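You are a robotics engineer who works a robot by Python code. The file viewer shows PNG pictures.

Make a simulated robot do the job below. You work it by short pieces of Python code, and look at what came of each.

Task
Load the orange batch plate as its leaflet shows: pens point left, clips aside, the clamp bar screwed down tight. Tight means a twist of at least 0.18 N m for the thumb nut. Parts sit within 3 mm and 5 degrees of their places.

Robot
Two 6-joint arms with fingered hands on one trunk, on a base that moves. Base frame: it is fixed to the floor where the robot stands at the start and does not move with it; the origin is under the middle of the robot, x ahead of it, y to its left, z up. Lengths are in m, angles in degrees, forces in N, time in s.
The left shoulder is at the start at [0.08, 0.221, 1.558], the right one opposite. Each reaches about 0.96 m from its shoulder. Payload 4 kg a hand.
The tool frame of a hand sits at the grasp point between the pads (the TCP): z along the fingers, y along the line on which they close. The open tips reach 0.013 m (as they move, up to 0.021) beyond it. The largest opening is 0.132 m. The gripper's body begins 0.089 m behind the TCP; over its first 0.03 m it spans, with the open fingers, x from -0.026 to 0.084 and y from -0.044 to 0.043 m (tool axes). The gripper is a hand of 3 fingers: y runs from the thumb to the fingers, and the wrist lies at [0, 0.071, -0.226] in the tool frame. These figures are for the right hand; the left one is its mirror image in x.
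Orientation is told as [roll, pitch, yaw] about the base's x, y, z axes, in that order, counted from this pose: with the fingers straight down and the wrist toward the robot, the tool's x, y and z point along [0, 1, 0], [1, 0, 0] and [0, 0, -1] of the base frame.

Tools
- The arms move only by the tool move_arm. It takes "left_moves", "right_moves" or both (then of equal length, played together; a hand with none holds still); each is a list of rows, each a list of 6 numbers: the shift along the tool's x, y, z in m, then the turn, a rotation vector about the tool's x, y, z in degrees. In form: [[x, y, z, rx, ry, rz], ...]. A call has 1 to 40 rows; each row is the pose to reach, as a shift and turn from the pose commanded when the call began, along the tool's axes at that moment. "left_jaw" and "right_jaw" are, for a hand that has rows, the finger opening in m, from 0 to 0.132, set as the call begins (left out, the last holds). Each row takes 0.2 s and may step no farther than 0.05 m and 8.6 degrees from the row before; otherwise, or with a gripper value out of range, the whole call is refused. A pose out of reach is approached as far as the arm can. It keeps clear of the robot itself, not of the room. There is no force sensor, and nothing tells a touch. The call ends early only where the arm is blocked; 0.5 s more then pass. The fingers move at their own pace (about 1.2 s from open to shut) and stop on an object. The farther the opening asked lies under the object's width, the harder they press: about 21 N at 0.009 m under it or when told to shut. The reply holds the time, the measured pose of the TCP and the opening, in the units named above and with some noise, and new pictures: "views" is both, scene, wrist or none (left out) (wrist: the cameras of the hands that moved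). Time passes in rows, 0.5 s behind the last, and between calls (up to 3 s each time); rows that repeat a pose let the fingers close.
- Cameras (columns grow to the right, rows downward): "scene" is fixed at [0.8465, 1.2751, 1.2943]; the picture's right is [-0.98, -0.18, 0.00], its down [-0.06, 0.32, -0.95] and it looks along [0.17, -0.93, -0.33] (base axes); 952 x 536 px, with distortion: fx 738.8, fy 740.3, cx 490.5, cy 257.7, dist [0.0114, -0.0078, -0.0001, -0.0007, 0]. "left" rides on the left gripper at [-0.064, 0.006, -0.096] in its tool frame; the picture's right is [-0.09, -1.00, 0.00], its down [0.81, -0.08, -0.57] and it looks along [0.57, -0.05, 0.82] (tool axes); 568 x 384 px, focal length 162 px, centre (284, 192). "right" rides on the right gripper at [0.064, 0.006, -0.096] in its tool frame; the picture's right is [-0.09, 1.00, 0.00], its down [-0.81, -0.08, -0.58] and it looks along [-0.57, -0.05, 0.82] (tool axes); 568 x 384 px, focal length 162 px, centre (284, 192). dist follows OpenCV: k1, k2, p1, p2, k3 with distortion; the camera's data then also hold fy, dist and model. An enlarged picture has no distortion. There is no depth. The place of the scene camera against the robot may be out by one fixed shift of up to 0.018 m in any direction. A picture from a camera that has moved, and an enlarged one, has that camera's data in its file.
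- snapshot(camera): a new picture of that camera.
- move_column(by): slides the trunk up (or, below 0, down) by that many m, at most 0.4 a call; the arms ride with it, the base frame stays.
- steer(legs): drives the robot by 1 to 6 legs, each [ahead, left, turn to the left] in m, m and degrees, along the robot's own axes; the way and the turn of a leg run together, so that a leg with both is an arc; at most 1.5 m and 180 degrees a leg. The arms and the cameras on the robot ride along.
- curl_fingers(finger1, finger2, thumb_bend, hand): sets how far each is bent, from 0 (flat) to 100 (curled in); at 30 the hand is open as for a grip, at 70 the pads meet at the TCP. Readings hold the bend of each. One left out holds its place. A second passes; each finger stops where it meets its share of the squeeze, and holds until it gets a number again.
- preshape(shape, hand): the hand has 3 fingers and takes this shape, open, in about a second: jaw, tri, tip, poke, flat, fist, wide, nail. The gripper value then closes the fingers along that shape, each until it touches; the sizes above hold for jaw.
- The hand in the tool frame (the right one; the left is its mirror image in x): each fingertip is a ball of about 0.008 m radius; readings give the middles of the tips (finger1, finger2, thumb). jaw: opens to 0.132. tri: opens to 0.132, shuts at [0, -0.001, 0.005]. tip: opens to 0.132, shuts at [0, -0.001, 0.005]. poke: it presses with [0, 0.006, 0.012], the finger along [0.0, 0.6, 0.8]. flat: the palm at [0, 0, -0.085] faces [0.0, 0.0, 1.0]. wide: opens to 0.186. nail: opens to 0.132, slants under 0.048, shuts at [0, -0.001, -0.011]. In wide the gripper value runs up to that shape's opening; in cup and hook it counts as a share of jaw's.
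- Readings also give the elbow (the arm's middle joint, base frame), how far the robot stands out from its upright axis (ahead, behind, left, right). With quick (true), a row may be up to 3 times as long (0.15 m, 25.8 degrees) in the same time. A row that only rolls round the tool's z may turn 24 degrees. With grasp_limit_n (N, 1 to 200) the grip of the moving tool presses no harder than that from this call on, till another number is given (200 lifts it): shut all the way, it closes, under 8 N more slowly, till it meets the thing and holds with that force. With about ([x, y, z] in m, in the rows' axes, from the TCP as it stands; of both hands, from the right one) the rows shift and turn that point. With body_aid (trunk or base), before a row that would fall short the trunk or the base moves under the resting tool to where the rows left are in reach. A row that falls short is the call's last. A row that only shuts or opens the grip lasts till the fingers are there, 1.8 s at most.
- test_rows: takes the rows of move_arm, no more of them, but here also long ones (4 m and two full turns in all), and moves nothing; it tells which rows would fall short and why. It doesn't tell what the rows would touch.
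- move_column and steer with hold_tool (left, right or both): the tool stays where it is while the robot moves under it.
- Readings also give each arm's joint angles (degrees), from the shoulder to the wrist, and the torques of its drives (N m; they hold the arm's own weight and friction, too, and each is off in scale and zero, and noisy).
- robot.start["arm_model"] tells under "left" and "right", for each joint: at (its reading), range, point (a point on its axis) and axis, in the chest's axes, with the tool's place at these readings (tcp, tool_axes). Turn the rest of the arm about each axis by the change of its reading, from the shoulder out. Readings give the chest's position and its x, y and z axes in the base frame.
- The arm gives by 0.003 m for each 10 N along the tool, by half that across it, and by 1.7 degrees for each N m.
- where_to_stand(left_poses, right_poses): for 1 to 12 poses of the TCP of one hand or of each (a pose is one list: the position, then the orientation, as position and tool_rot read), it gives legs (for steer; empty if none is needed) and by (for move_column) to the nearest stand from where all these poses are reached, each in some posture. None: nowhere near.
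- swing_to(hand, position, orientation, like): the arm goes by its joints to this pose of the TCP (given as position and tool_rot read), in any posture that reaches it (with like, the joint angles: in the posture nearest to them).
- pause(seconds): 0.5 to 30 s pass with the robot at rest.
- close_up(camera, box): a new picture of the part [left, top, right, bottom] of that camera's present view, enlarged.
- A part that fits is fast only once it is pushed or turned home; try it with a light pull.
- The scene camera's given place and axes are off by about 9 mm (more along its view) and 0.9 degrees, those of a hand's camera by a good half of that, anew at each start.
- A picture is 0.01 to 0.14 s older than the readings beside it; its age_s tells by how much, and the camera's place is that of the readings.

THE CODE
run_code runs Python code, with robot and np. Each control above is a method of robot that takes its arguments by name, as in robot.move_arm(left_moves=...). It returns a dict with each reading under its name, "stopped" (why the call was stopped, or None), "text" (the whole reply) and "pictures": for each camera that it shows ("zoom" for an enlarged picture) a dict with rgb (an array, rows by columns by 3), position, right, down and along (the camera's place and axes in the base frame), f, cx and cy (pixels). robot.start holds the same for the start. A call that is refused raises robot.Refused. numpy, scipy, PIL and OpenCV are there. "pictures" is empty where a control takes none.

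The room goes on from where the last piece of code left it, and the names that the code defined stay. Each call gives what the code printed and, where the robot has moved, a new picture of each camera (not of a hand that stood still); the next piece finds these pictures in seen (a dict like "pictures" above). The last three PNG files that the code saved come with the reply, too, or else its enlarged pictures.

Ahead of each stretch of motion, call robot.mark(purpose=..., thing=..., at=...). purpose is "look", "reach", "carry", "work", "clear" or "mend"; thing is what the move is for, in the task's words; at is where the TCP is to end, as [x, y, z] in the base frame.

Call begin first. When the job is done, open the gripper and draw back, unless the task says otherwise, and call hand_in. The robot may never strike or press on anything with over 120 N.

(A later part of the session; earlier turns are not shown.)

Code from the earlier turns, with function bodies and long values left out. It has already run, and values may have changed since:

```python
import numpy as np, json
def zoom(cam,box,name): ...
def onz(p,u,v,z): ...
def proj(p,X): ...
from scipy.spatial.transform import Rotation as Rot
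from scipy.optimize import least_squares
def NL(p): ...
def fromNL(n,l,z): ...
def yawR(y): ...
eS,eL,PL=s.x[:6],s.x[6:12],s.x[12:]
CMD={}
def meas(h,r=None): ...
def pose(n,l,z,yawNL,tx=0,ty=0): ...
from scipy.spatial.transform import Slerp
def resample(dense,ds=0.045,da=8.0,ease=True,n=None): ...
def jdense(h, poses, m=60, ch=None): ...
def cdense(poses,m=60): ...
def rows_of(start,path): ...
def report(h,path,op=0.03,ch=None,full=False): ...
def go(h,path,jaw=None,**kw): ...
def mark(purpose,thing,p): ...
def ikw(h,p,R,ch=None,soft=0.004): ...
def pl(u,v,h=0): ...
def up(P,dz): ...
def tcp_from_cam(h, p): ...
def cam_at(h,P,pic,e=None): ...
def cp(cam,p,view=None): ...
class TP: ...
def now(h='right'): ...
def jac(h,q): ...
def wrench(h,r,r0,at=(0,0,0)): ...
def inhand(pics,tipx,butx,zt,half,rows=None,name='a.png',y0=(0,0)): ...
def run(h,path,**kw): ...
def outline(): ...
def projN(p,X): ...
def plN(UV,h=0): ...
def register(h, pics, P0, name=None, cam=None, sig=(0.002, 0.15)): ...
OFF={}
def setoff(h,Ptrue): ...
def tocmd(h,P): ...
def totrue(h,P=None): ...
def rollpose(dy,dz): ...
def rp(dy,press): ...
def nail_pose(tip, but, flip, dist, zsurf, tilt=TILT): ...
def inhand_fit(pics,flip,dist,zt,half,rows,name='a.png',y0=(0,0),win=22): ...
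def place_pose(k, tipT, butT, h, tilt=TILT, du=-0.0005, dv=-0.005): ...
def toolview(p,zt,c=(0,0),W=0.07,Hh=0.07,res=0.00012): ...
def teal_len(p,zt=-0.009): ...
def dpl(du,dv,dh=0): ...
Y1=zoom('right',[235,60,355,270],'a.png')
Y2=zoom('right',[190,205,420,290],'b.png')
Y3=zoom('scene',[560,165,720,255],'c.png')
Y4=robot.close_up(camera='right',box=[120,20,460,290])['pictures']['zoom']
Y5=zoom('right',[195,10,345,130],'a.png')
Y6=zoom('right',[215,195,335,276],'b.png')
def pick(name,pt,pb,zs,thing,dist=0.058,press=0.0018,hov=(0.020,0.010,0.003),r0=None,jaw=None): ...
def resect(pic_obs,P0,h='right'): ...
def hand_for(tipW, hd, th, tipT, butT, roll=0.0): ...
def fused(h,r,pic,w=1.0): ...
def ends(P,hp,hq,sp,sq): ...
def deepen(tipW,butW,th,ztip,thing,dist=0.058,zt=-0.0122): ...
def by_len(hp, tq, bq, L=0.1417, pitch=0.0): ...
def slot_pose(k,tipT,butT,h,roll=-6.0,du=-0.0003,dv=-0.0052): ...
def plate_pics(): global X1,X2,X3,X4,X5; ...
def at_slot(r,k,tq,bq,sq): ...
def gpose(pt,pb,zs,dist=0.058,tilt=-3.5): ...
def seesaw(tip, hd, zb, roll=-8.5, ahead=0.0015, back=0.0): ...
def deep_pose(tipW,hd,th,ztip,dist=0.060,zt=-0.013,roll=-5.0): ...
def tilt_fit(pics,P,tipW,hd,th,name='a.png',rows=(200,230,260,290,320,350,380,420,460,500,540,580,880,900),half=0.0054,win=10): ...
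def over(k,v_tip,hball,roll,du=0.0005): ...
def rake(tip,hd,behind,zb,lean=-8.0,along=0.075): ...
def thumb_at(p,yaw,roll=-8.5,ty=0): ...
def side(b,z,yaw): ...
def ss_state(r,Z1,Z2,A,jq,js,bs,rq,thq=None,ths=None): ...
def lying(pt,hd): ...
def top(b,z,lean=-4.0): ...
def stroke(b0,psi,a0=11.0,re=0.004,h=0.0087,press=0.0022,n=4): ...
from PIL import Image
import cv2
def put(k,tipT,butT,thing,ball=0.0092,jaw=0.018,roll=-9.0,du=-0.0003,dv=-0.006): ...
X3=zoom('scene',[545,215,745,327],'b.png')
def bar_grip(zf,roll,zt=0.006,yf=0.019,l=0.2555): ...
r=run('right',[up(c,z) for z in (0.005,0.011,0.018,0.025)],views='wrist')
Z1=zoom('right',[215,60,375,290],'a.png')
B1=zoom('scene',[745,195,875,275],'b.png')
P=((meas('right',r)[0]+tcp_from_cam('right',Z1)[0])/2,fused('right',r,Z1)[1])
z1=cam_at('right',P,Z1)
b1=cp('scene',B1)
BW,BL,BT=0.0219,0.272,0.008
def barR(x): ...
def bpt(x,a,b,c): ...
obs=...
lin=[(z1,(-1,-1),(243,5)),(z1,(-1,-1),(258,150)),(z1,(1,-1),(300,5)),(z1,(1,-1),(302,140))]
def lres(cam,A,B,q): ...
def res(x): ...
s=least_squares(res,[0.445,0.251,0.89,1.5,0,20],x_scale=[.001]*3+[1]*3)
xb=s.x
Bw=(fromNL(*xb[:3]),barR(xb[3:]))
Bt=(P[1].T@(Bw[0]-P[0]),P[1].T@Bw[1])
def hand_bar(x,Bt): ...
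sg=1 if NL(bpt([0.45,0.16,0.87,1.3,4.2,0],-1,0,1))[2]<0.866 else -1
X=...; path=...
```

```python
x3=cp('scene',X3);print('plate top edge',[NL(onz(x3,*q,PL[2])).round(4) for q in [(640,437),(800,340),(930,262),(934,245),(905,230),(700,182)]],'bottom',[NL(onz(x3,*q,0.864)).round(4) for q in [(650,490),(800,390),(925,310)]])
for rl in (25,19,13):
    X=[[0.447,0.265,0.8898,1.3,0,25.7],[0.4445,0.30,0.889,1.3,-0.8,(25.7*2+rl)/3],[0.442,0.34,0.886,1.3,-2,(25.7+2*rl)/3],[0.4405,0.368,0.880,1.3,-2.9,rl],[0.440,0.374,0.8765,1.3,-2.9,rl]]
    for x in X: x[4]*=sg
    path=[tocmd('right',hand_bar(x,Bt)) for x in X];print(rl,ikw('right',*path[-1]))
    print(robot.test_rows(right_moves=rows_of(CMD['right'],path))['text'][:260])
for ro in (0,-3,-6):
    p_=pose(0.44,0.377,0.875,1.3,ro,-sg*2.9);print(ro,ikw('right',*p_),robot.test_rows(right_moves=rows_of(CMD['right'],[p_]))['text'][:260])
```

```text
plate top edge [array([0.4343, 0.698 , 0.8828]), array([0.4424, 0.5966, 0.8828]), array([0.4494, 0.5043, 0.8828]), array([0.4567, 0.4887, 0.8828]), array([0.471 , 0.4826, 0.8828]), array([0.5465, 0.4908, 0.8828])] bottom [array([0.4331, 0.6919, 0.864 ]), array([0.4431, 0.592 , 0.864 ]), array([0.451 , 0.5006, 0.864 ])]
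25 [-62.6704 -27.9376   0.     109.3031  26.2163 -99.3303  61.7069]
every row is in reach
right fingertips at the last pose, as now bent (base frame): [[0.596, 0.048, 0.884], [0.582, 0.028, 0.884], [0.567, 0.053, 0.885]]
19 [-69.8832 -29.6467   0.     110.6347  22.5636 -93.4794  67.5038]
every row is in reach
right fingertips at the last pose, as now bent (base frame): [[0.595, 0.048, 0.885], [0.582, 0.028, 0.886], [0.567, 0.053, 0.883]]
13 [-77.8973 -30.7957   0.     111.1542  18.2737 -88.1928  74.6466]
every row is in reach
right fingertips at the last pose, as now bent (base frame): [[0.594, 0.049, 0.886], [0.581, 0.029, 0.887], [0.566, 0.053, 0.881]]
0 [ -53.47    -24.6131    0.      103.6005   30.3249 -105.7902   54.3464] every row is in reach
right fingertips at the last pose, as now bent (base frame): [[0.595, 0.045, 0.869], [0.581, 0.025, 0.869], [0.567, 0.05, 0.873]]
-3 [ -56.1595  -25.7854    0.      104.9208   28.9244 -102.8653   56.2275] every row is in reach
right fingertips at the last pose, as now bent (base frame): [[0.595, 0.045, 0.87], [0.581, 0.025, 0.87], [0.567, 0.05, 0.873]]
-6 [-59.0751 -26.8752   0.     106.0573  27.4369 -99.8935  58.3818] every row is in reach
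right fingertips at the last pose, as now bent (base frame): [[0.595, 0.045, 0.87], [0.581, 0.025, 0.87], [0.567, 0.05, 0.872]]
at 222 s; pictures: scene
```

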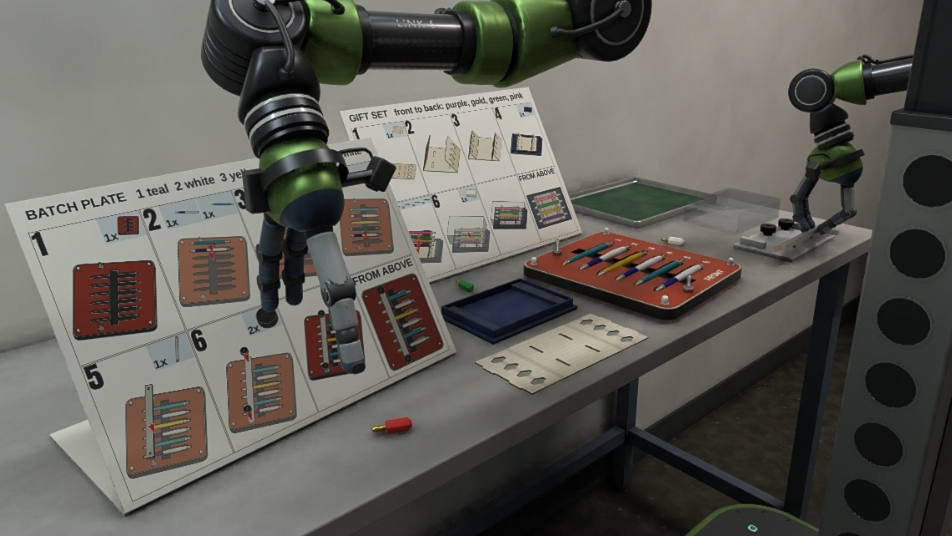

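```python
X=[[0.4482,0.258,0.8897,1.4,0,25.5],[0.4465,0.281,0.8893,1.8,-0.4,24],[0.4445,0.309,0.8882,2.3,-1.1,22],[0.4428,0.336,0.886,2.8,-2,19.5],[0.4417,0.357,0.882,3.0,-2.8,17.5],[0.4413,0.365,0.878,3.0,-3.07,17],[0.4413,0.366,0.8758,3.0,-3.07,17]]
for x in X: x[4]*=sg
path=[tocmd('right',hand_bar(x,Bt)) for x in X];print([NL(bpt(X[-1],a,1,1)).round(4) for a in (1,-0.096)])
mark('mend','clamp bar: set it down for a safe grip',hand_bar(X[-1],Bt)[0]);r0=r
r=run('right',path,views='wrist');print(r['right_fingertips'],wrench('right',r,r0)[0])
Z1=zoom('right',[215,0,375,290],'a.png');B1=zoom('scene',[700,215,850,300],'b.png')
```

```text
[array([0.4435, 0.5017, 0.8615]), array([0.4513, 0.3531, 0.8695])]
t 224.0 stopped None right [0.4369 0.3713 0.8864] rot [-3.3, -16.5, -31.9] w 0.0137 q [-72.6, -30.9, 0.0, 111.3, 20.8, -91.9, 68.1] trunk 0.029
   err tool [ 0.  -1.3  0.4] [ 0.05  0.13 -0.16]
[[0.0114, 0.012, 0.0048], [-0.0119, 0.0114, 0.0051], [0.0005, -0.0136, 0.0021]] [-1.8 -0.2  1.4]
at 224 s; pictures: scene, right, a.png, b.png
```

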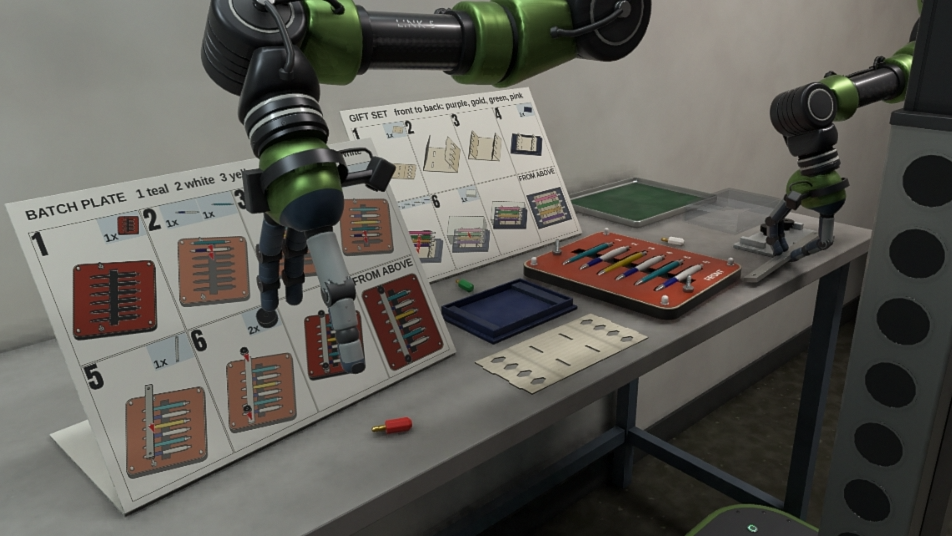

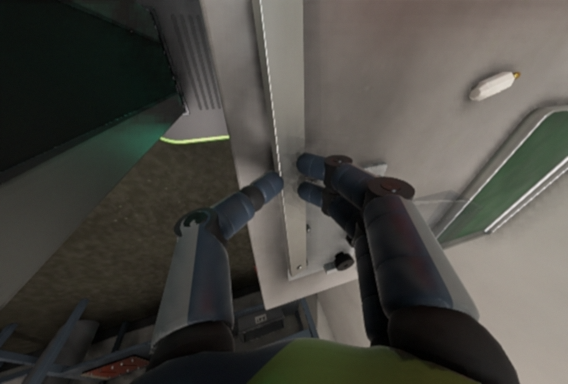

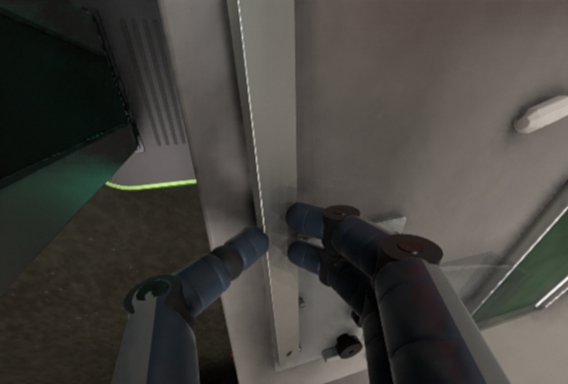

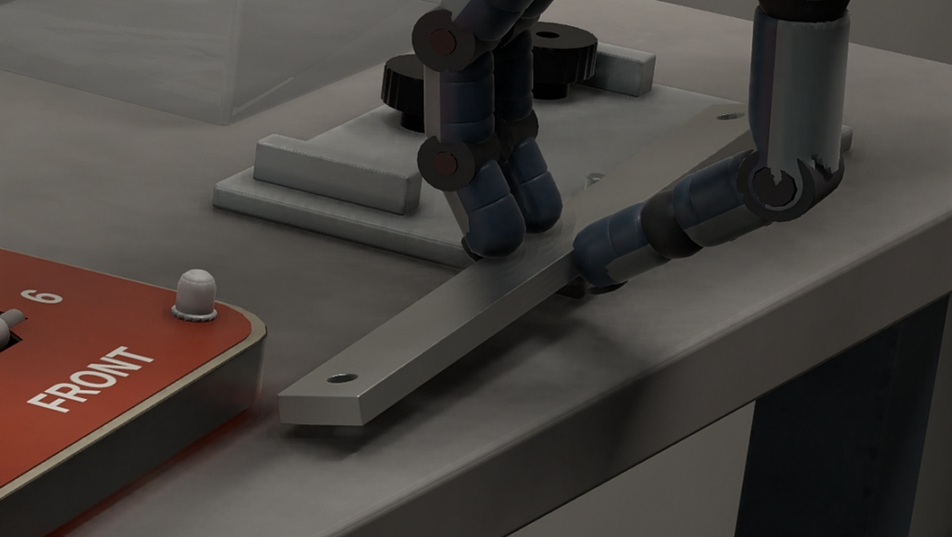

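```python
P=((meas('right',r)[0]+tcp_from_cam('right',Z1)[0])/2,fused('right',r,Z1)[1]);print(NL(P[0]),NL(P[0]-CMD['right'][0]),[NL(P[0]+P[1]@np.array(t)) for t in r['right_fingertips']])
z1=cam_at('right',P,Z1);b1=cp('scene',B1)
def fit_bar(obs,lin,x0):
    def res(x): return np.r_[np.concatenate([proj(c_,bpt(x,*k))-q for c_,k,q in obs]),[lres(c_,bpt(x,0.3,*k),bpt(x,-0.5,*k),q) for c_,k,q in lin]]
    s=least_squares(res,x0,x_scale=[.001]*3+[1]*3);print(s.x.round(4),s.fun.round(1));return s.x
xb=fit_bar([(b1,(1,1,-1),(279,397)),(b1,(1,1,1),(281,424)),(b1,(1,-1,-1),(360,396)),(b1,(1,-1,1),(362,425)),(b1,(0.899,0,-1),(342,378)),(b1,(-0.899,0,-1),(729,116)),(z1,(-0.899,0,-1),(290,353))],[(z1,(-1,-1),(238,5)),(z1,(-1,-1),(257,160)),(z1,(1,-1),(294,5)),(z1,(1,-1),(297,160))],X[-1])
print([NL(bpt(xb,a,1,1)).round(4) for a in (1,-0.096,-1)])
print('holder left edge',[NL(onz(b1,*q,0.868)) for q in [(216,188),(340,215),(460,246)]],[NL(onz(b1,*q,0.86)) for q in [(214,207),(460,268)]])
```

```text
[0.4374 0.3714 0.8861] [-0.0007 -0.     -0.001 ] [array([0.4496, 0.3835, 0.8843]), array([0.4505, 0.3602, 0.8851]), array([0.425 , 0.3708, 0.8802])]
[ 0.4412  0.3636  0.8744  3.2821 -2.5619 14.8614] [-2.2 -2.   0.7  1.  -0.9 -0.4  1.9  1.1  0.5  0.4 -0.4  0.3 -0.1  1.5  0.5 -0.4  0.1 -0.5]
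[array([0.4429, 0.4995, 0.8616]), array([0.4515, 0.3508, 0.8683]), array([0.4585, 0.2282, 0.8738])]
holder left edge [array([0.5405, 0.3624, 0.868 ]), array([0.5045, 0.3584, 0.868 ]), array([0.4688, 0.3584, 0.868 ])] [array([0.5436, 0.3564, 0.86  ]), array([0.4701, 0.3537, 0.86  ])]
at 224 s; pictures: none, as the robot has not moved
```

```python
c=CMD['right'];c2=(c[0]+fromNL(-0.0006,0.009,-0.0004),c[1])
r=run('right',[c2])
r=go('right',[c2,c2],jaw=0.036,views='wrist');print(r['right_fingertips'])
Z1=zoom('right',[215,0,375,290],'a.png');B1=zoom('scene',[700,215,850,300],'b.png')
```

```text
t 224.9 stopped None right [0.4377 0.3807 0.887 ] rot [-3.3, -16.5, -32.0] w 0.0128 q [-73.6, -29.7, 0.0, 110.7, 21.0, -92.2, 69.2] trunk 0.029
   err tool [ 0.3  0.3 -0.2] [ 0.06  0.1  -0.07]
t 226.2 stopped None right [0.4381 0.3805 0.8867] rot [-3.3, -16.5, -32.0] w 0.0367 q [-73.4, -29.7, 0.0, 110.6, 20.9, -92.2, 69.0] trunk 0.029
   err tool [0.1 0.6 0.2] [ 0.06  0.1  -0.07]
[[0.013, 0.0257, 0.0045], [-0.0124, 0.0264, 0.0054], [0.0002, -0.0269, 0.0033]]
at 226 s; pictures: scene, right, a.png, b.png
```

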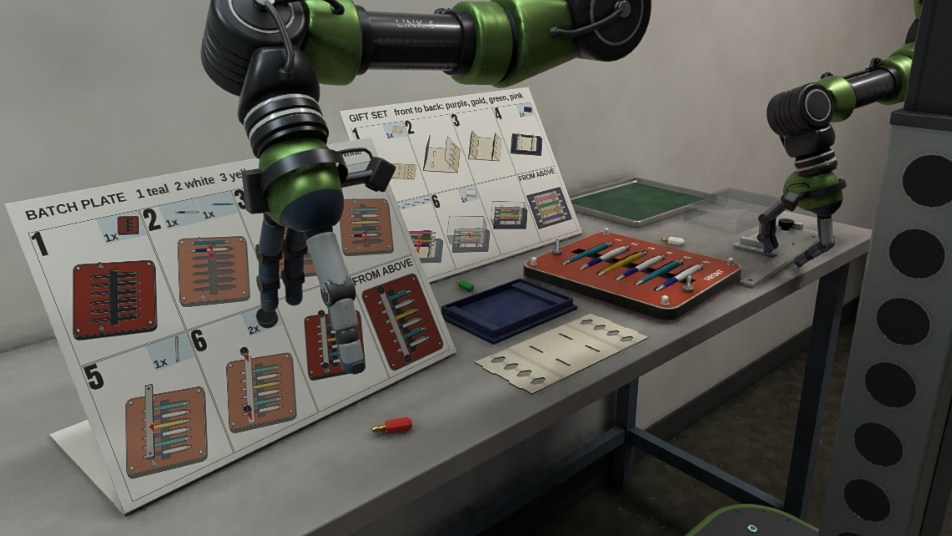

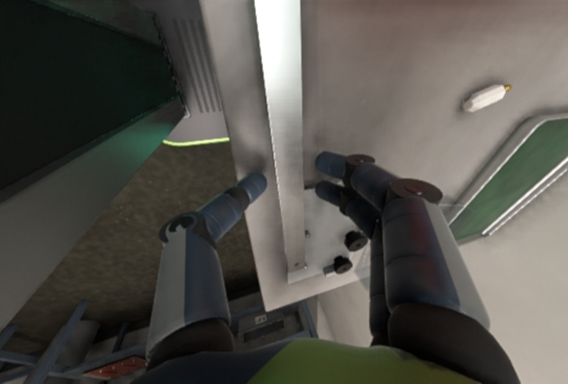

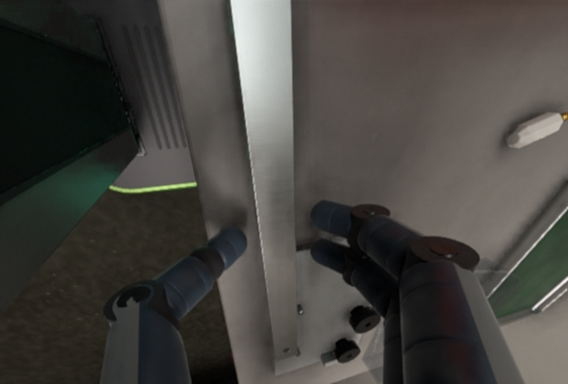

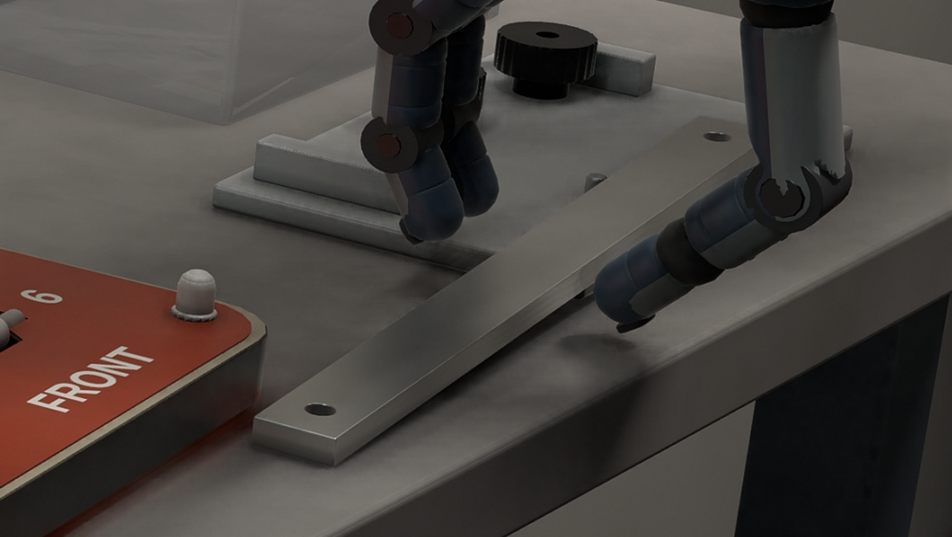

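```python
P=((meas('right',r)[0]+tcp_from_cam('right',Z1)[0])/2,fused('right',r,Z1)[1]);print(NL(P[0]),NL(P[0]-CMD['right'][0]),[NL(P[0]+P[1]@np.array(t)) for t in r['right_fingertips']])
z1=cam_at('right',P,Z1);b1=cp('scene',B1)
xb=fit_bar([(b1,(1,1,-1),(254,417)),(b1,(1,1,1),(253,444)),(b1,(1,-1,-1),(336,439)),(b1,(1,-1,1),(335,466)),(b1,(0.899,0,-1),(320,409)),(b1,(-0.899,0,-1),(717,136)),(b1,(-1,1,-1),(699,116)),(z1,(-0.899,0,-1),(287,350))],[(z1,(-1,-1),(231,5)),(z1,(-1,-1),(252,160)),(z1,(1,-1),(291,5)),(z1,(1,-1),(294,160))],X[-1])
print([NL(bpt(xb,a,0,1)).round(4) for a in (1,-0.13,-1)])
print('holder edge by hand cam',[NL(onz(z1,*q,0.868)) for q in [(298,250),(309,249)]])
```

```text
[0.4378 0.3809 0.8861] [ 0.0003  0.0005 -0.0006] [array([0.4628, 0.3956, 0.8884]), array([0.4653, 0.3703, 0.8891]), array([0.413 , 0.3789, 0.8753])]
[ 0.4416  0.3726  0.8694  2.9032 -3.0902  0.8532] [ 0.1 -0.8 -1.1  1.2  0.9 -1.5 -0.6  0.9  0.7  0.3  0.1  0.7 -0.5 -0.3 -0.2  1.6  0.5 -0.9  0.2  0.1]
[array([0.4347, 0.508 , 0.8581]), array([0.4424, 0.3548, 0.8663]), array([0.4484, 0.2368, 0.8727])]
holder edge by hand cam [array([0.4573, 0.3589, 0.868 ]), array([0.4657, 0.3579, 0.868 ])]
at 226 s; pictures: none, as the robot has not moved
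```

```python
obs=[(b1,(1,1,-1),(254,417)),(b1,(1,1,1),(253,444)),(b1,(1,-1,-1),(336,439)),(b1,(1,-1,1),(335,466)),(b1,(0.899,0,-1),(320,409)),(b1,(-0.899,0,-1),(717,136)),(b1,(-1,1,-1),(699,116))]
s=least_squares(lambda y:np.concatenate([proj(c_,bpt([y[0],y[1],0.8712,y[2],-2.98,0],*k))-q for c_,k,q in obs]),[0.44,0.373,3]);print(s.x,s.fun.round(1))
setoff('right',P);xb=np.array([0.4412,0.374,0.8712,2.9,-3.0,0])
Rg=barR([2.9,-3.0,-1.0]);G=(bpt(xb,0.0072/0.136,0,0)+[0,0,0.0006]-Rg@np.array([0,-0.0004,0.0047]),Rg);Gc=tocmd('right',G);print(NL(G[0]))
mark('reach','clamp bar',G[0]);r0=r
path=resample(cdense([CMD['right'],up(Gc,0.003)]),da=7,ease=False)+[Gc]
r=run('right',path,jaw=0.031,views='wrist');print(r['right_fingertips'],wrench('right',r,r0)[0])
Z1=zoom('right',[215,60,375,260],'a.png');B3=zoom('scene',[740,228,830,285],'b.png')
P=((meas('right',r)[0]+tcp_from_cam('right',Z1)[0])/2,fused('right',r,Z1)[1]);print(NL(P[0]-CMD['right'][0]),[NL(P[0]+P[1]@np.array(t)) for t in r['right_fingertips']])
```

```text
[0.4394 0.3774 2.9945] [ 0.1 -1.5 -1.6  0.6  1.3 -0.9 -0.7  1.5  0.9  0.2  0.4  0.7 -0.4 -0.8]
[0.4411 0.3814 0.8761]
t 227.6 stopped None right [0.44   0.3821 0.876 ] rot [-2.9, -1.1, -33.7] w 0.0308 q [-56.3, -24.2, 0.0, 103.9, 29.9, -105.3, 55.7] trunk 0.029
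   err tool [ 1.2 -0.8  0.7] [-0.04  0.2   0.13]
[[0.0124, 0.0235, 0.0052], [-0.0115, 0.0235, 0.0049], [0.0005, -0.0242, 0.0036]] [-0.1  0.8  0.4]
[-0.0007  0.0018 -0.001 ] [array([0.4631, 0.3961, 0.8703]), array([0.4643, 0.3723, 0.8718]), array([0.416 , 0.3819, 0.8717])]
at 228 s; pictures: scene, right, a.png, b.png
```

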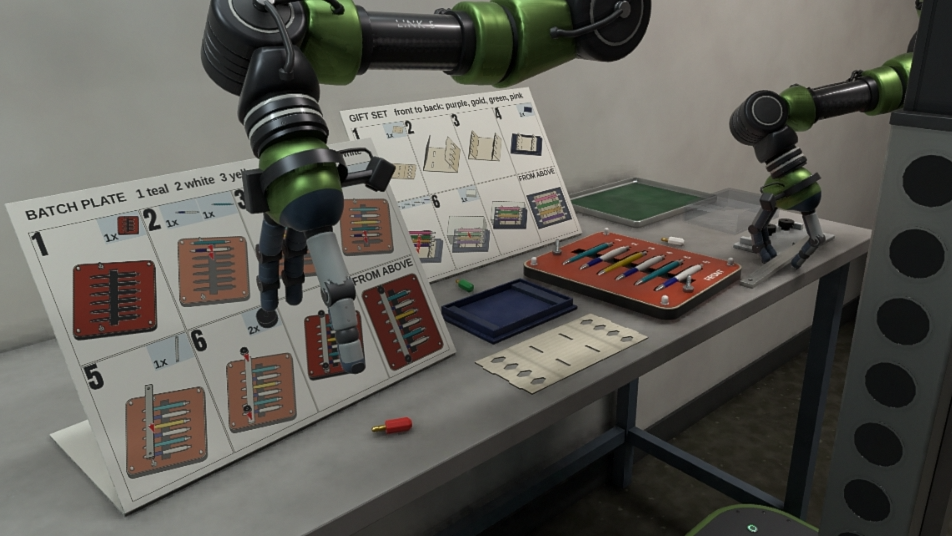

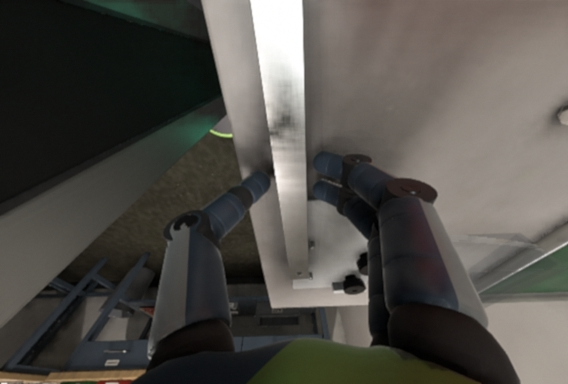

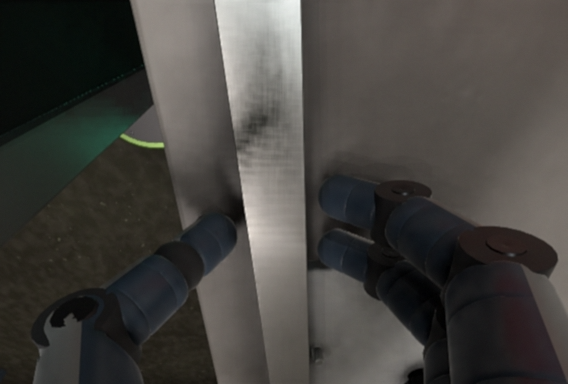

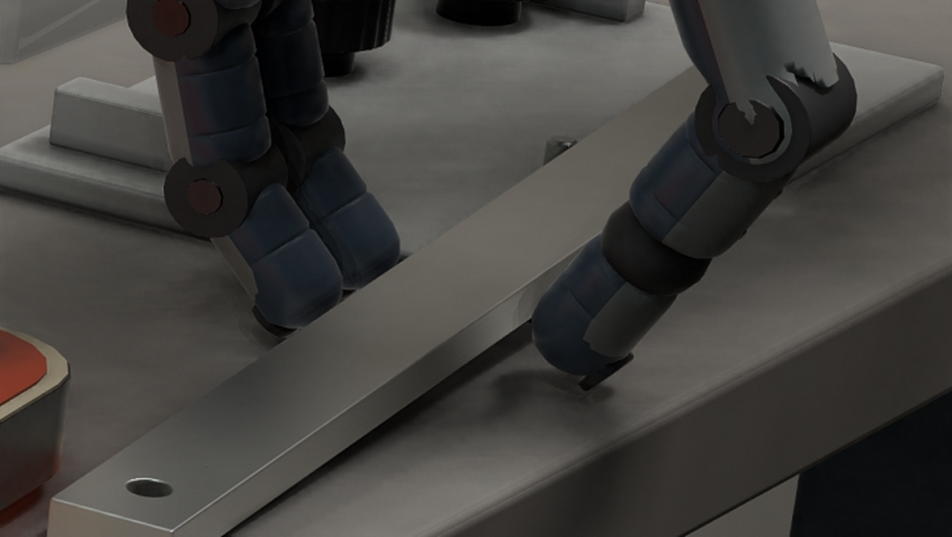

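```python
r=go('right',[CMD['right']],jaw=0.0,grasp_limit_n=16,views='wrist');print(r['right_fingertips'],wrench('right',r,r0)[0])
Z1=zoom('right',[215,60,375,260],'a.png');B3=zoom('scene',[740,228,830,285],'b.png')
```

```text
t 229.3 stopped None right [0.4399 0.3818 0.8755] rot [-3.2, -1.0, -33.5] w 0.018 q [-56.4, -24.2, 0.0, 103.9, 29.8, -105.2, 55.7] trunk 0.029
   err tool [ 1.  -1.   1.2] [ 0.05 -0.1  -0.08]
[[0.012, 0.0179, 0.0053], [-0.0119, 0.0162, 0.0048], [-0.0001, -0.0161, 0.0025]] [0.1 0.8 3. ]
at 229 s; pictures: scene, right, a.png, b.png
```

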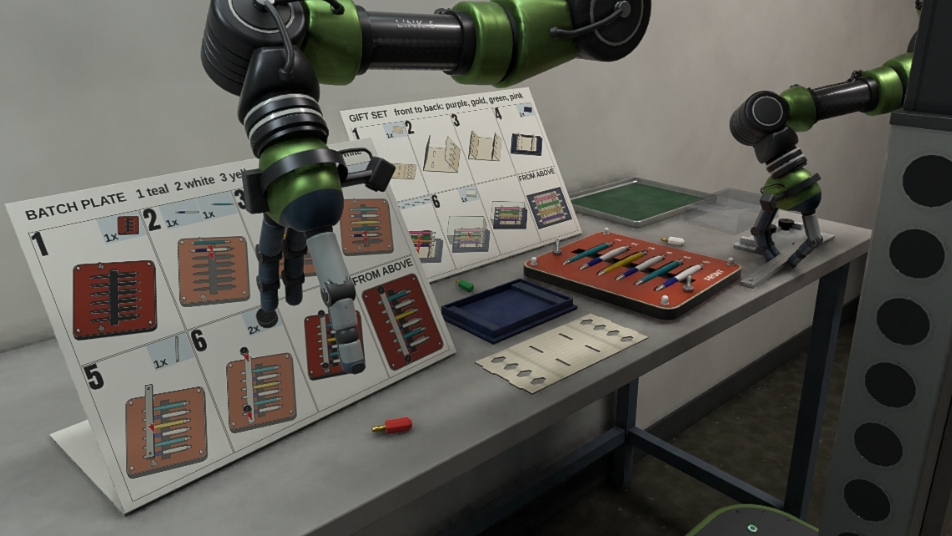

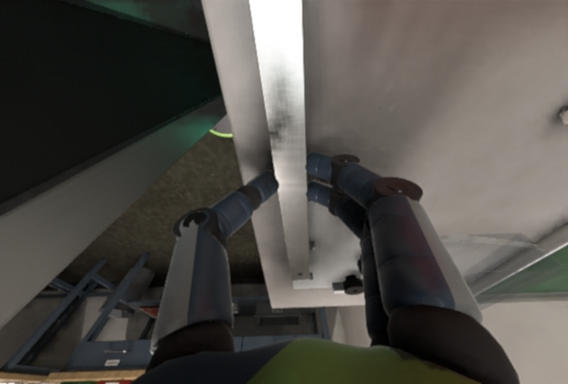

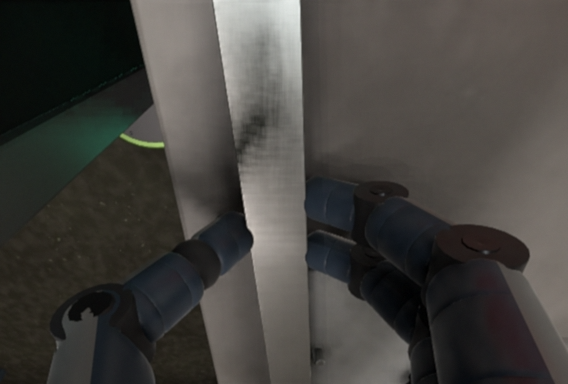

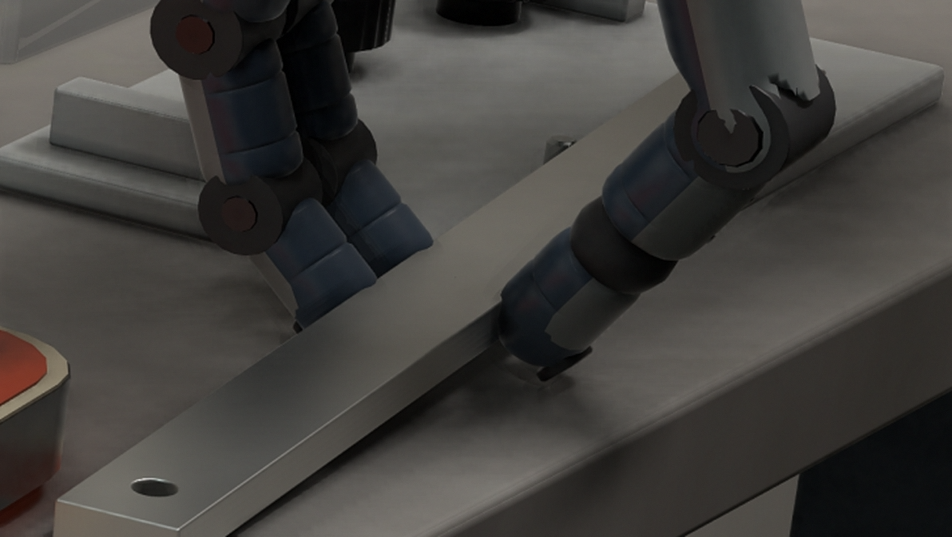

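```python
c=CMD['right'];mark('carry','clamp bar',pl(0,0.0349,0.015));r0=r
Rl=OFF['right'][1].T@barR([2.9,0,-1.0])
sl=Slerp([0,1],Rot.from_matrix([c[1],Rl]))
r=run('right',[(c[0]+[0,0,z],sl(s).as_matrix()) for z,s in ((0.005,0),(0.014,0.4),(0.025,1))],views='wrist');print(r['right_fingertips'],wrench('right',r,r0)[0])
Z1=zoom('right',[215,0,375,290],'a.png');B1=zoom('scene',[700,205,850,290],'b.png')
```

```text
t 230.6 stopped None right [0.4416 0.3823 0.9031] rot [0.0, -1.1, -33.7] w 0.018 q [-54.1, -26.5, 0.0, 109.9, 30.9, -107.6, 54.2] trunk 0.029
   err tool [ 1.2  0.8 -1.4] [-0.04  0.1   0.07]
[[0.012, 0.0179, 0.0053], [-0.0119, 0.0162, 0.0048], [-0.0001, -0.0161, 0.0025]] [-0.7  0.2 -1.8]
at 231 s; pictures: scene, right, a.png, b.png
```

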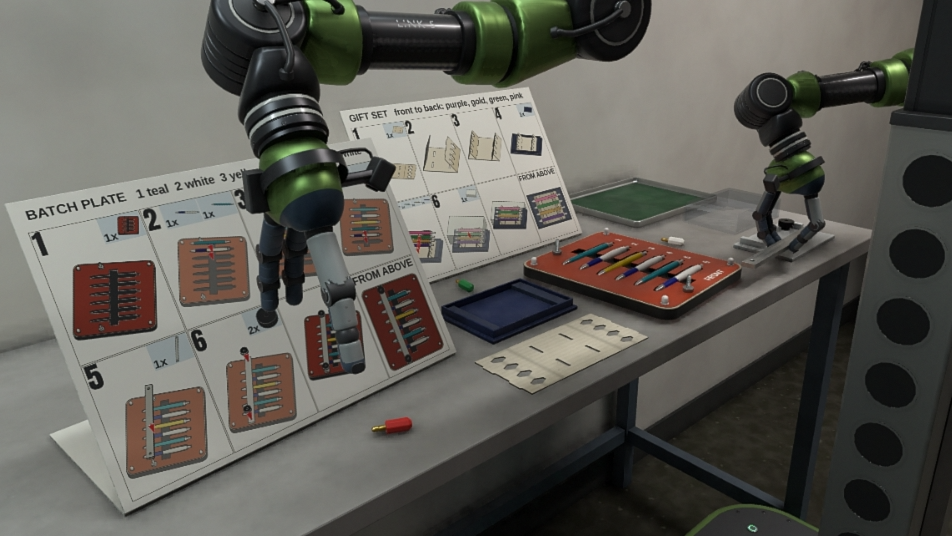

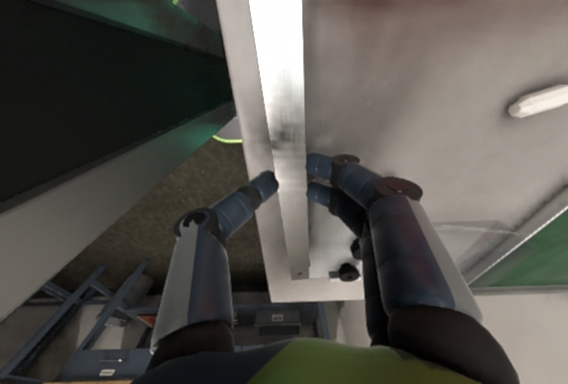

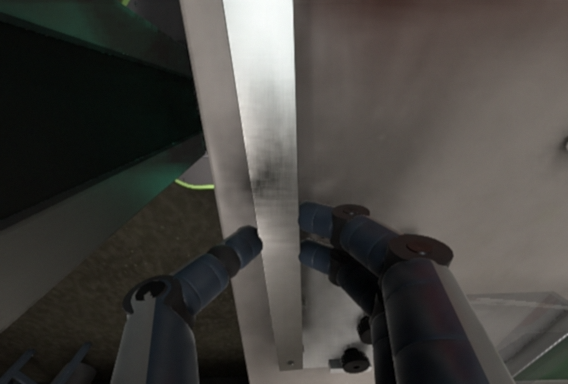

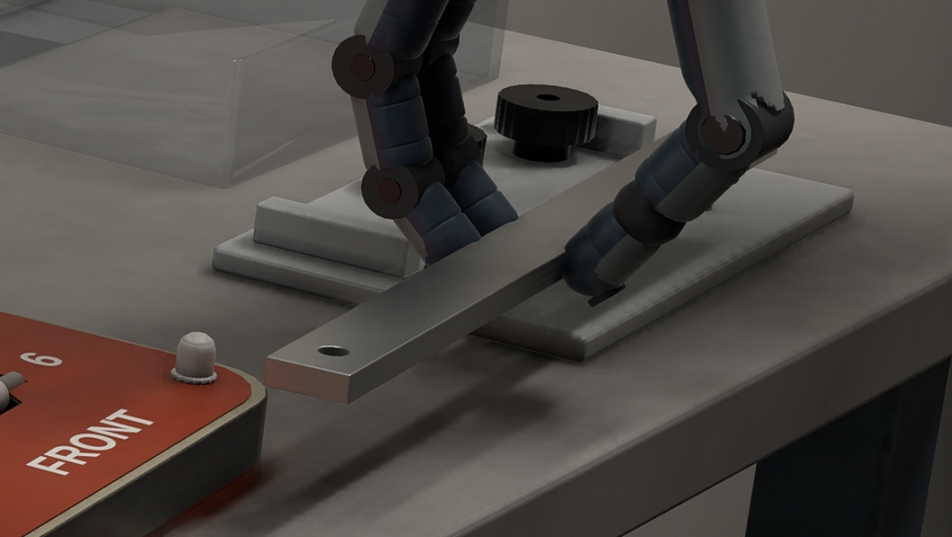

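```python
Z2=zoom('right',[270,245,330,290],'a.png')
P=((meas('right',r)[0]+tcp_from_cam('right',Z1)[0])/2,fused('right',r,Z1)[1]);print(NL(P[0]),NL(P[0]-CMD['right'][0]))
z1=cam_at('right',P,Z1);b1=cp('scene',B1)
xb=fit_bar([(b1,(1,1,-1),(268,357)),(b1,(1,1,1),(266,384)),(b1,(1,-1,-1),(350,375)),(b1,(1,-1,1),(349,403)),(b1,(0.899,0,-1),(333,351)),(z1,(-0.899,0,-1),(290,363))],[(z1,(-1,-1),(224,5)),(z1,(-1,-1),(249,160)),(z1,(1,-1),(294,5)),(z1,(1,-1),(298,160))],xb+[0,0,0.027,0,3,0])
Bw=(fromNL(*xb[:3]),barR(xb[3:]));Bt=(P[1].T@(Bw[0]-P[0]),P[1].T@Bw[1]);print(Bt[0],Rot.from_matrix(Bt[1]).as_rotvec(degrees=True))
cB=NL(pl(0,0.0349,0));yB=PL[3]+36.5-90;print(cB,yB)
c=CMD['right'];OFF['right']=(fromNL(-0.001,0.001,-0.001),OFF['right'][1])
T=tocmd('right',hand_bar([cB[0],cB[1],0.9089+0.004+0.012,yB,0,0],Bt))
vias=[c,(c[0]+fromNL(0.012,0.004,0.022),c[1]),pose(0.515,0.44,0.94,-22,-2),pose(0.565,0.56,0.942,-60,-1),T]
path=resample(jdense('right',vias),ds=0.04,da=7.5);report('right',path,full=True)
for p in path: print([NL(p[0]+p[1]@(Bt[0]+Bt[1]@np.array([a*0.136,0,0.004]))).round(3) for a in (1,-1)])
print(robot.test_rows(right_moves=rows_of(c,path))['text'])
```

```text
[0.4412 0.3827 0.9023] [0.0003 0.0017 0.0005]
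[0.4417 0.3741 0.8956 3.1383 0.1525 2.0628] [-0.9 -1.5 -1.4  1.9  1.5 -1.3 -0.3  1.3  1.2 -0.4  0.4  0.   0.8 -1.1  0.2 -0.2]
[-0.0086 -0.      0.0066] [ 3.0953  0.1479 -0.29  ]
[0.5795 0.6503 0.8828] -85.53381899308317
[0.449 0.383 0.919] [-0. -1.  3.] [ -52.  -26.    0.  112.   31. -111.   54.]
[0.473 0.401 0.929] [ 0. -2. -3.] [ -49.  -23.    0.  112.   32. -111.   58.]
[0.489 0.416 0.934] [  1.  -2. -10.] [ -47.  -21.    0.  112.   34. -109.   63.]
[0.505 0.431 0.938] [  0.  -2. -18.] [ -46.  -19.    0.  111.   36. -107.   70.]
[0.522 0.446 0.941] [ -0.  -2. -25.] [ -46.  -16.    0.  109.   37. -104.   76.]
[0.537 0.465 0.942] [ -0.  -3. -32.] [ -47.  -14.    0.  108.   37. -100.   83.]
[0.548 0.486 0.942] [  0.  -4. -39.] [-48. -12.   0. 106.  36. -95.  90.]
[0.557 0.51  0.941] [  1.  -3. -47.] [-50. -10.   0. 104.  36. -89.  97.]
[0.562 0.536 0.941] [  1.  -2. -54.] [-51.  -7.   0. 101.  36. -83. 104.]
[0.565 0.563 0.942] [ -0.  -1. -61.] [-53.  -5.   0.  99.  36. -78. 111.]
[0.57  0.588 0.941] [ -1.  -1. -68.] [-55.  -2.   0.  95.  35. -74. 119.]
[0.578 0.611 0.938] [ -1.  -2. -75.] [-57.   1.   0.  92.  31. -69. 127.]
[0.586 0.636 0.934] [ -1.  -3. -82.] [-60.   5.   0.  87.  25. -64. 136.]
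[0.589 0.65  0.933] [ -0.  -3. -86.] [-61.   6.   0.  85.  22. -61. 141.]
right 14 rows, joint margin 3.7 {'wall': 0.307, 'leaf2': 0.183, 'leaf1': 0.291, 'box': 0.137, 'nuts': 0.015, 'studs': 0.092}
[array([0.441, 0.511, 0.909]), array([0.458, 0.239, 0.909])]
[array([0.479, 0.528, 0.92 ]), array([0.466, 0.256, 0.917])]
[array([0.512, 0.542, 0.925]), array([0.464, 0.274, 0.921])]
[array([0.543, 0.553, 0.928]), array([0.462, 0.293, 0.926])]
[array([0.575, 0.562, 0.93 ]), array([0.462, 0.314, 0.93 ])]
[array([0.604, 0.573, 0.931]), array([0.461, 0.341, 0.931])]
[array([0.629, 0.585, 0.932]), array([0.458, 0.374, 0.93 ])]
[array([0.649, 0.598, 0.932]), array([0.453, 0.41 , 0.928])]
[array([0.665, 0.612, 0.932]), array([0.446, 0.45 , 0.928])]
[array([0.676, 0.626, 0.932]), array([0.439, 0.492, 0.931])]
[array([0.688, 0.636, 0.929]), array([0.436, 0.533, 0.933])]
[array([0.701, 0.644, 0.925]), array([0.438, 0.573, 0.93 ])]
[array([0.712, 0.654, 0.922]), array([0.443, 0.616, 0.925])]
[array([0.716, 0.66 , 0.922]), array([0.445, 0.639, 0.922])]
every row is in reach
right fingertips at the last pose, as now bent (base frame): [[0.861, 0.153, 0.929], [0.84, 0.165, 0.929], [0.869, 0.188, 0.929]]
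at 231 s; pictures: scene, a.png
```

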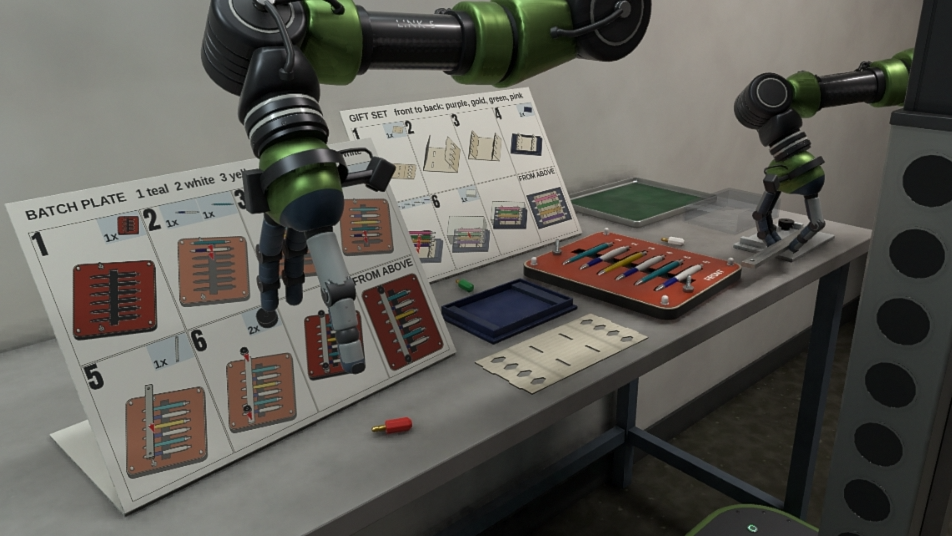

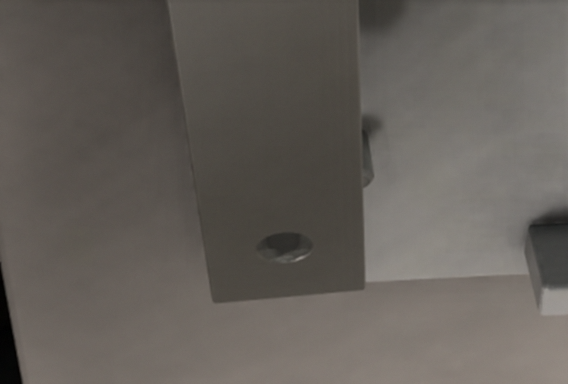

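```python
r=run('right',path,views='wrist');print(r['right_fingertips'])
def bar_pics():
    global Y1,Y2,Y3,Y4,Y5,Y6
    Y1=zoom('right',[150,0,450,300],'a.png');Y4=robot.close_up(camera='right',box=[255,205,345,290])['pictures']['zoom']
    Y5=robot.close_up(camera='right',box=[300,0,568,200])['pictures']['zoom'];Y6=robot.close_up(camera='right',box=[10,20,280,260])['pictures']['zoom']
    Y2=zoom('scene',[530,215,610,265],'b.png');Y3=zoom('scene',[645,250,725,300],'c.png')
bar_pics()
```

```text
t 233.9 stopped None right [0.5874 0.6499 0.9332] rot [-0.2, -3.1, -122.3] w 0.0183 q [-61.3, 6.3, 0.0, 85.6, 22.0, -61.5, 141.7] trunk 0.029
   err tool [-1.7  0.3 -0.7] [ 0.1  -0.11 -0.05]
[[0.0117, 0.0163, 0.0052], [-0.0119, 0.0162, 0.0048], [-0.0001, -0.0161, 0.0025]]
at 234 s; pictures: scene, right, a.png, b.png, c.png
```

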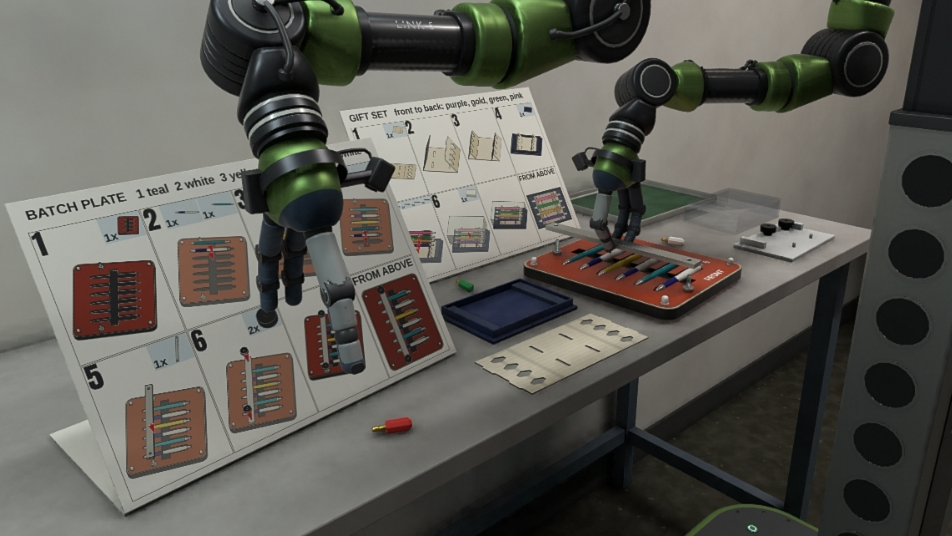

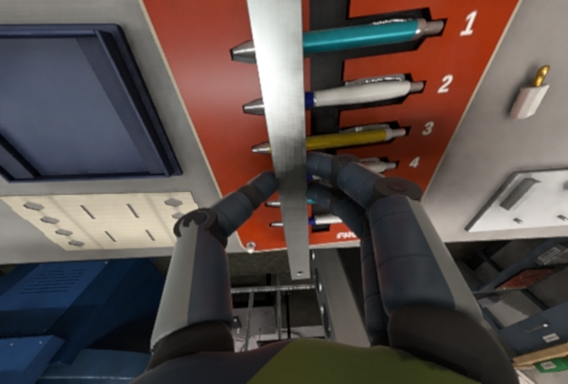

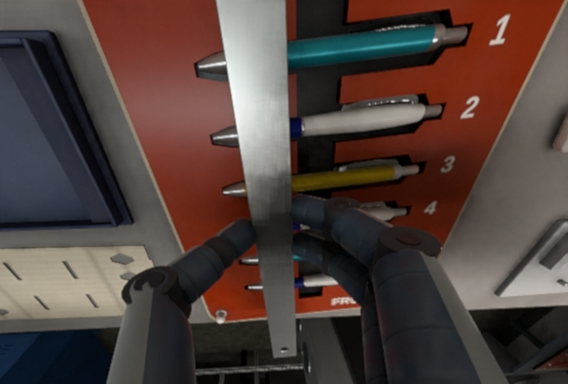

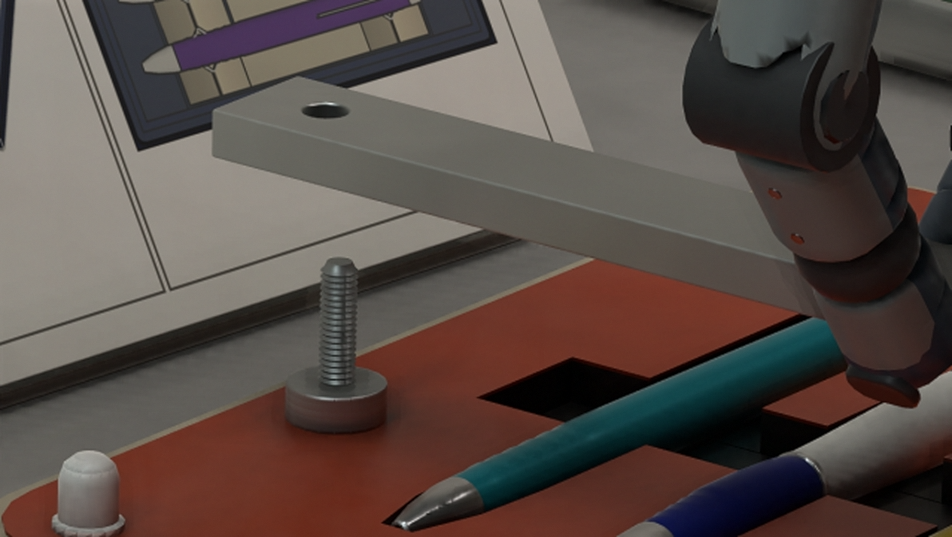

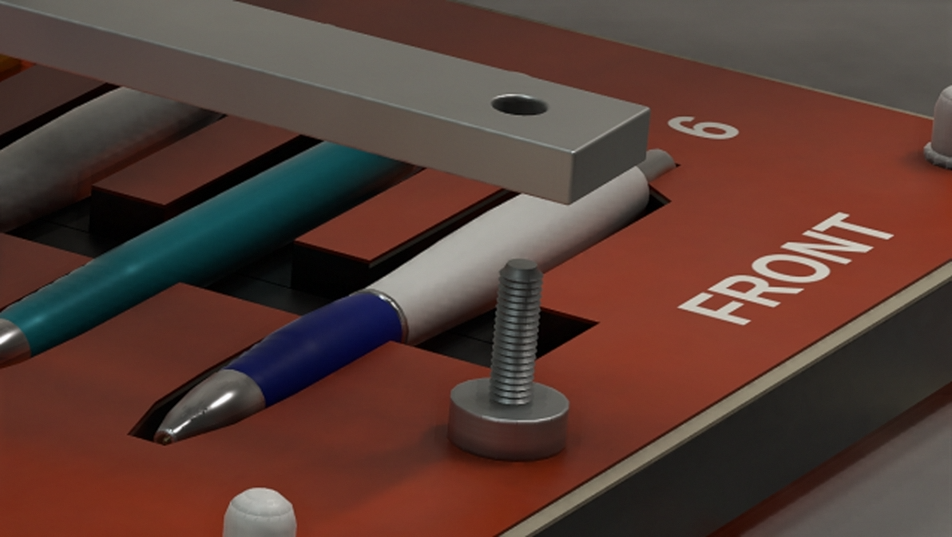

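```python
Y7=robot.close_up(camera='right',box=[200,0,380,150])['pictures']['zoom'];Y8=robot.close_up(camera='right',box=[290,0,460,170])['pictures']['zoom']
P0=((meas('right',r)[0]+tcp_from_cam('right',Y1)[0])/2,fused('right',r,Y1)[1])
P=register('right',[Y7,Y8,Y4],P0,name='a.png');print(NL(P[0]),NL(P[0]-CMD['right'][0]))
Image.fromarray(cv2.resize((255*(Y4['rgb']/255)**0.7).astype(np.uint8),None,fx=2,fy=2,interpolation=cv2.INTER_CUBIC)).save('b.png')
Image.fromarray(cv2.resize(np.array(Image.open('a.png')),None,fx=2,fy=2,interpolation=cv2.INTER_CUBIC)).save('a.png')
```

```text
register: n 300 inl 281 med 0.156 d mm [-1.05  1.25 -0.09] deg [ 0.01  0.05 -0.19]
[0.5857 0.6515 0.9326] [-0.0034  0.0013  0.0001]
at 234 s; pictures: b.png, a.png
```

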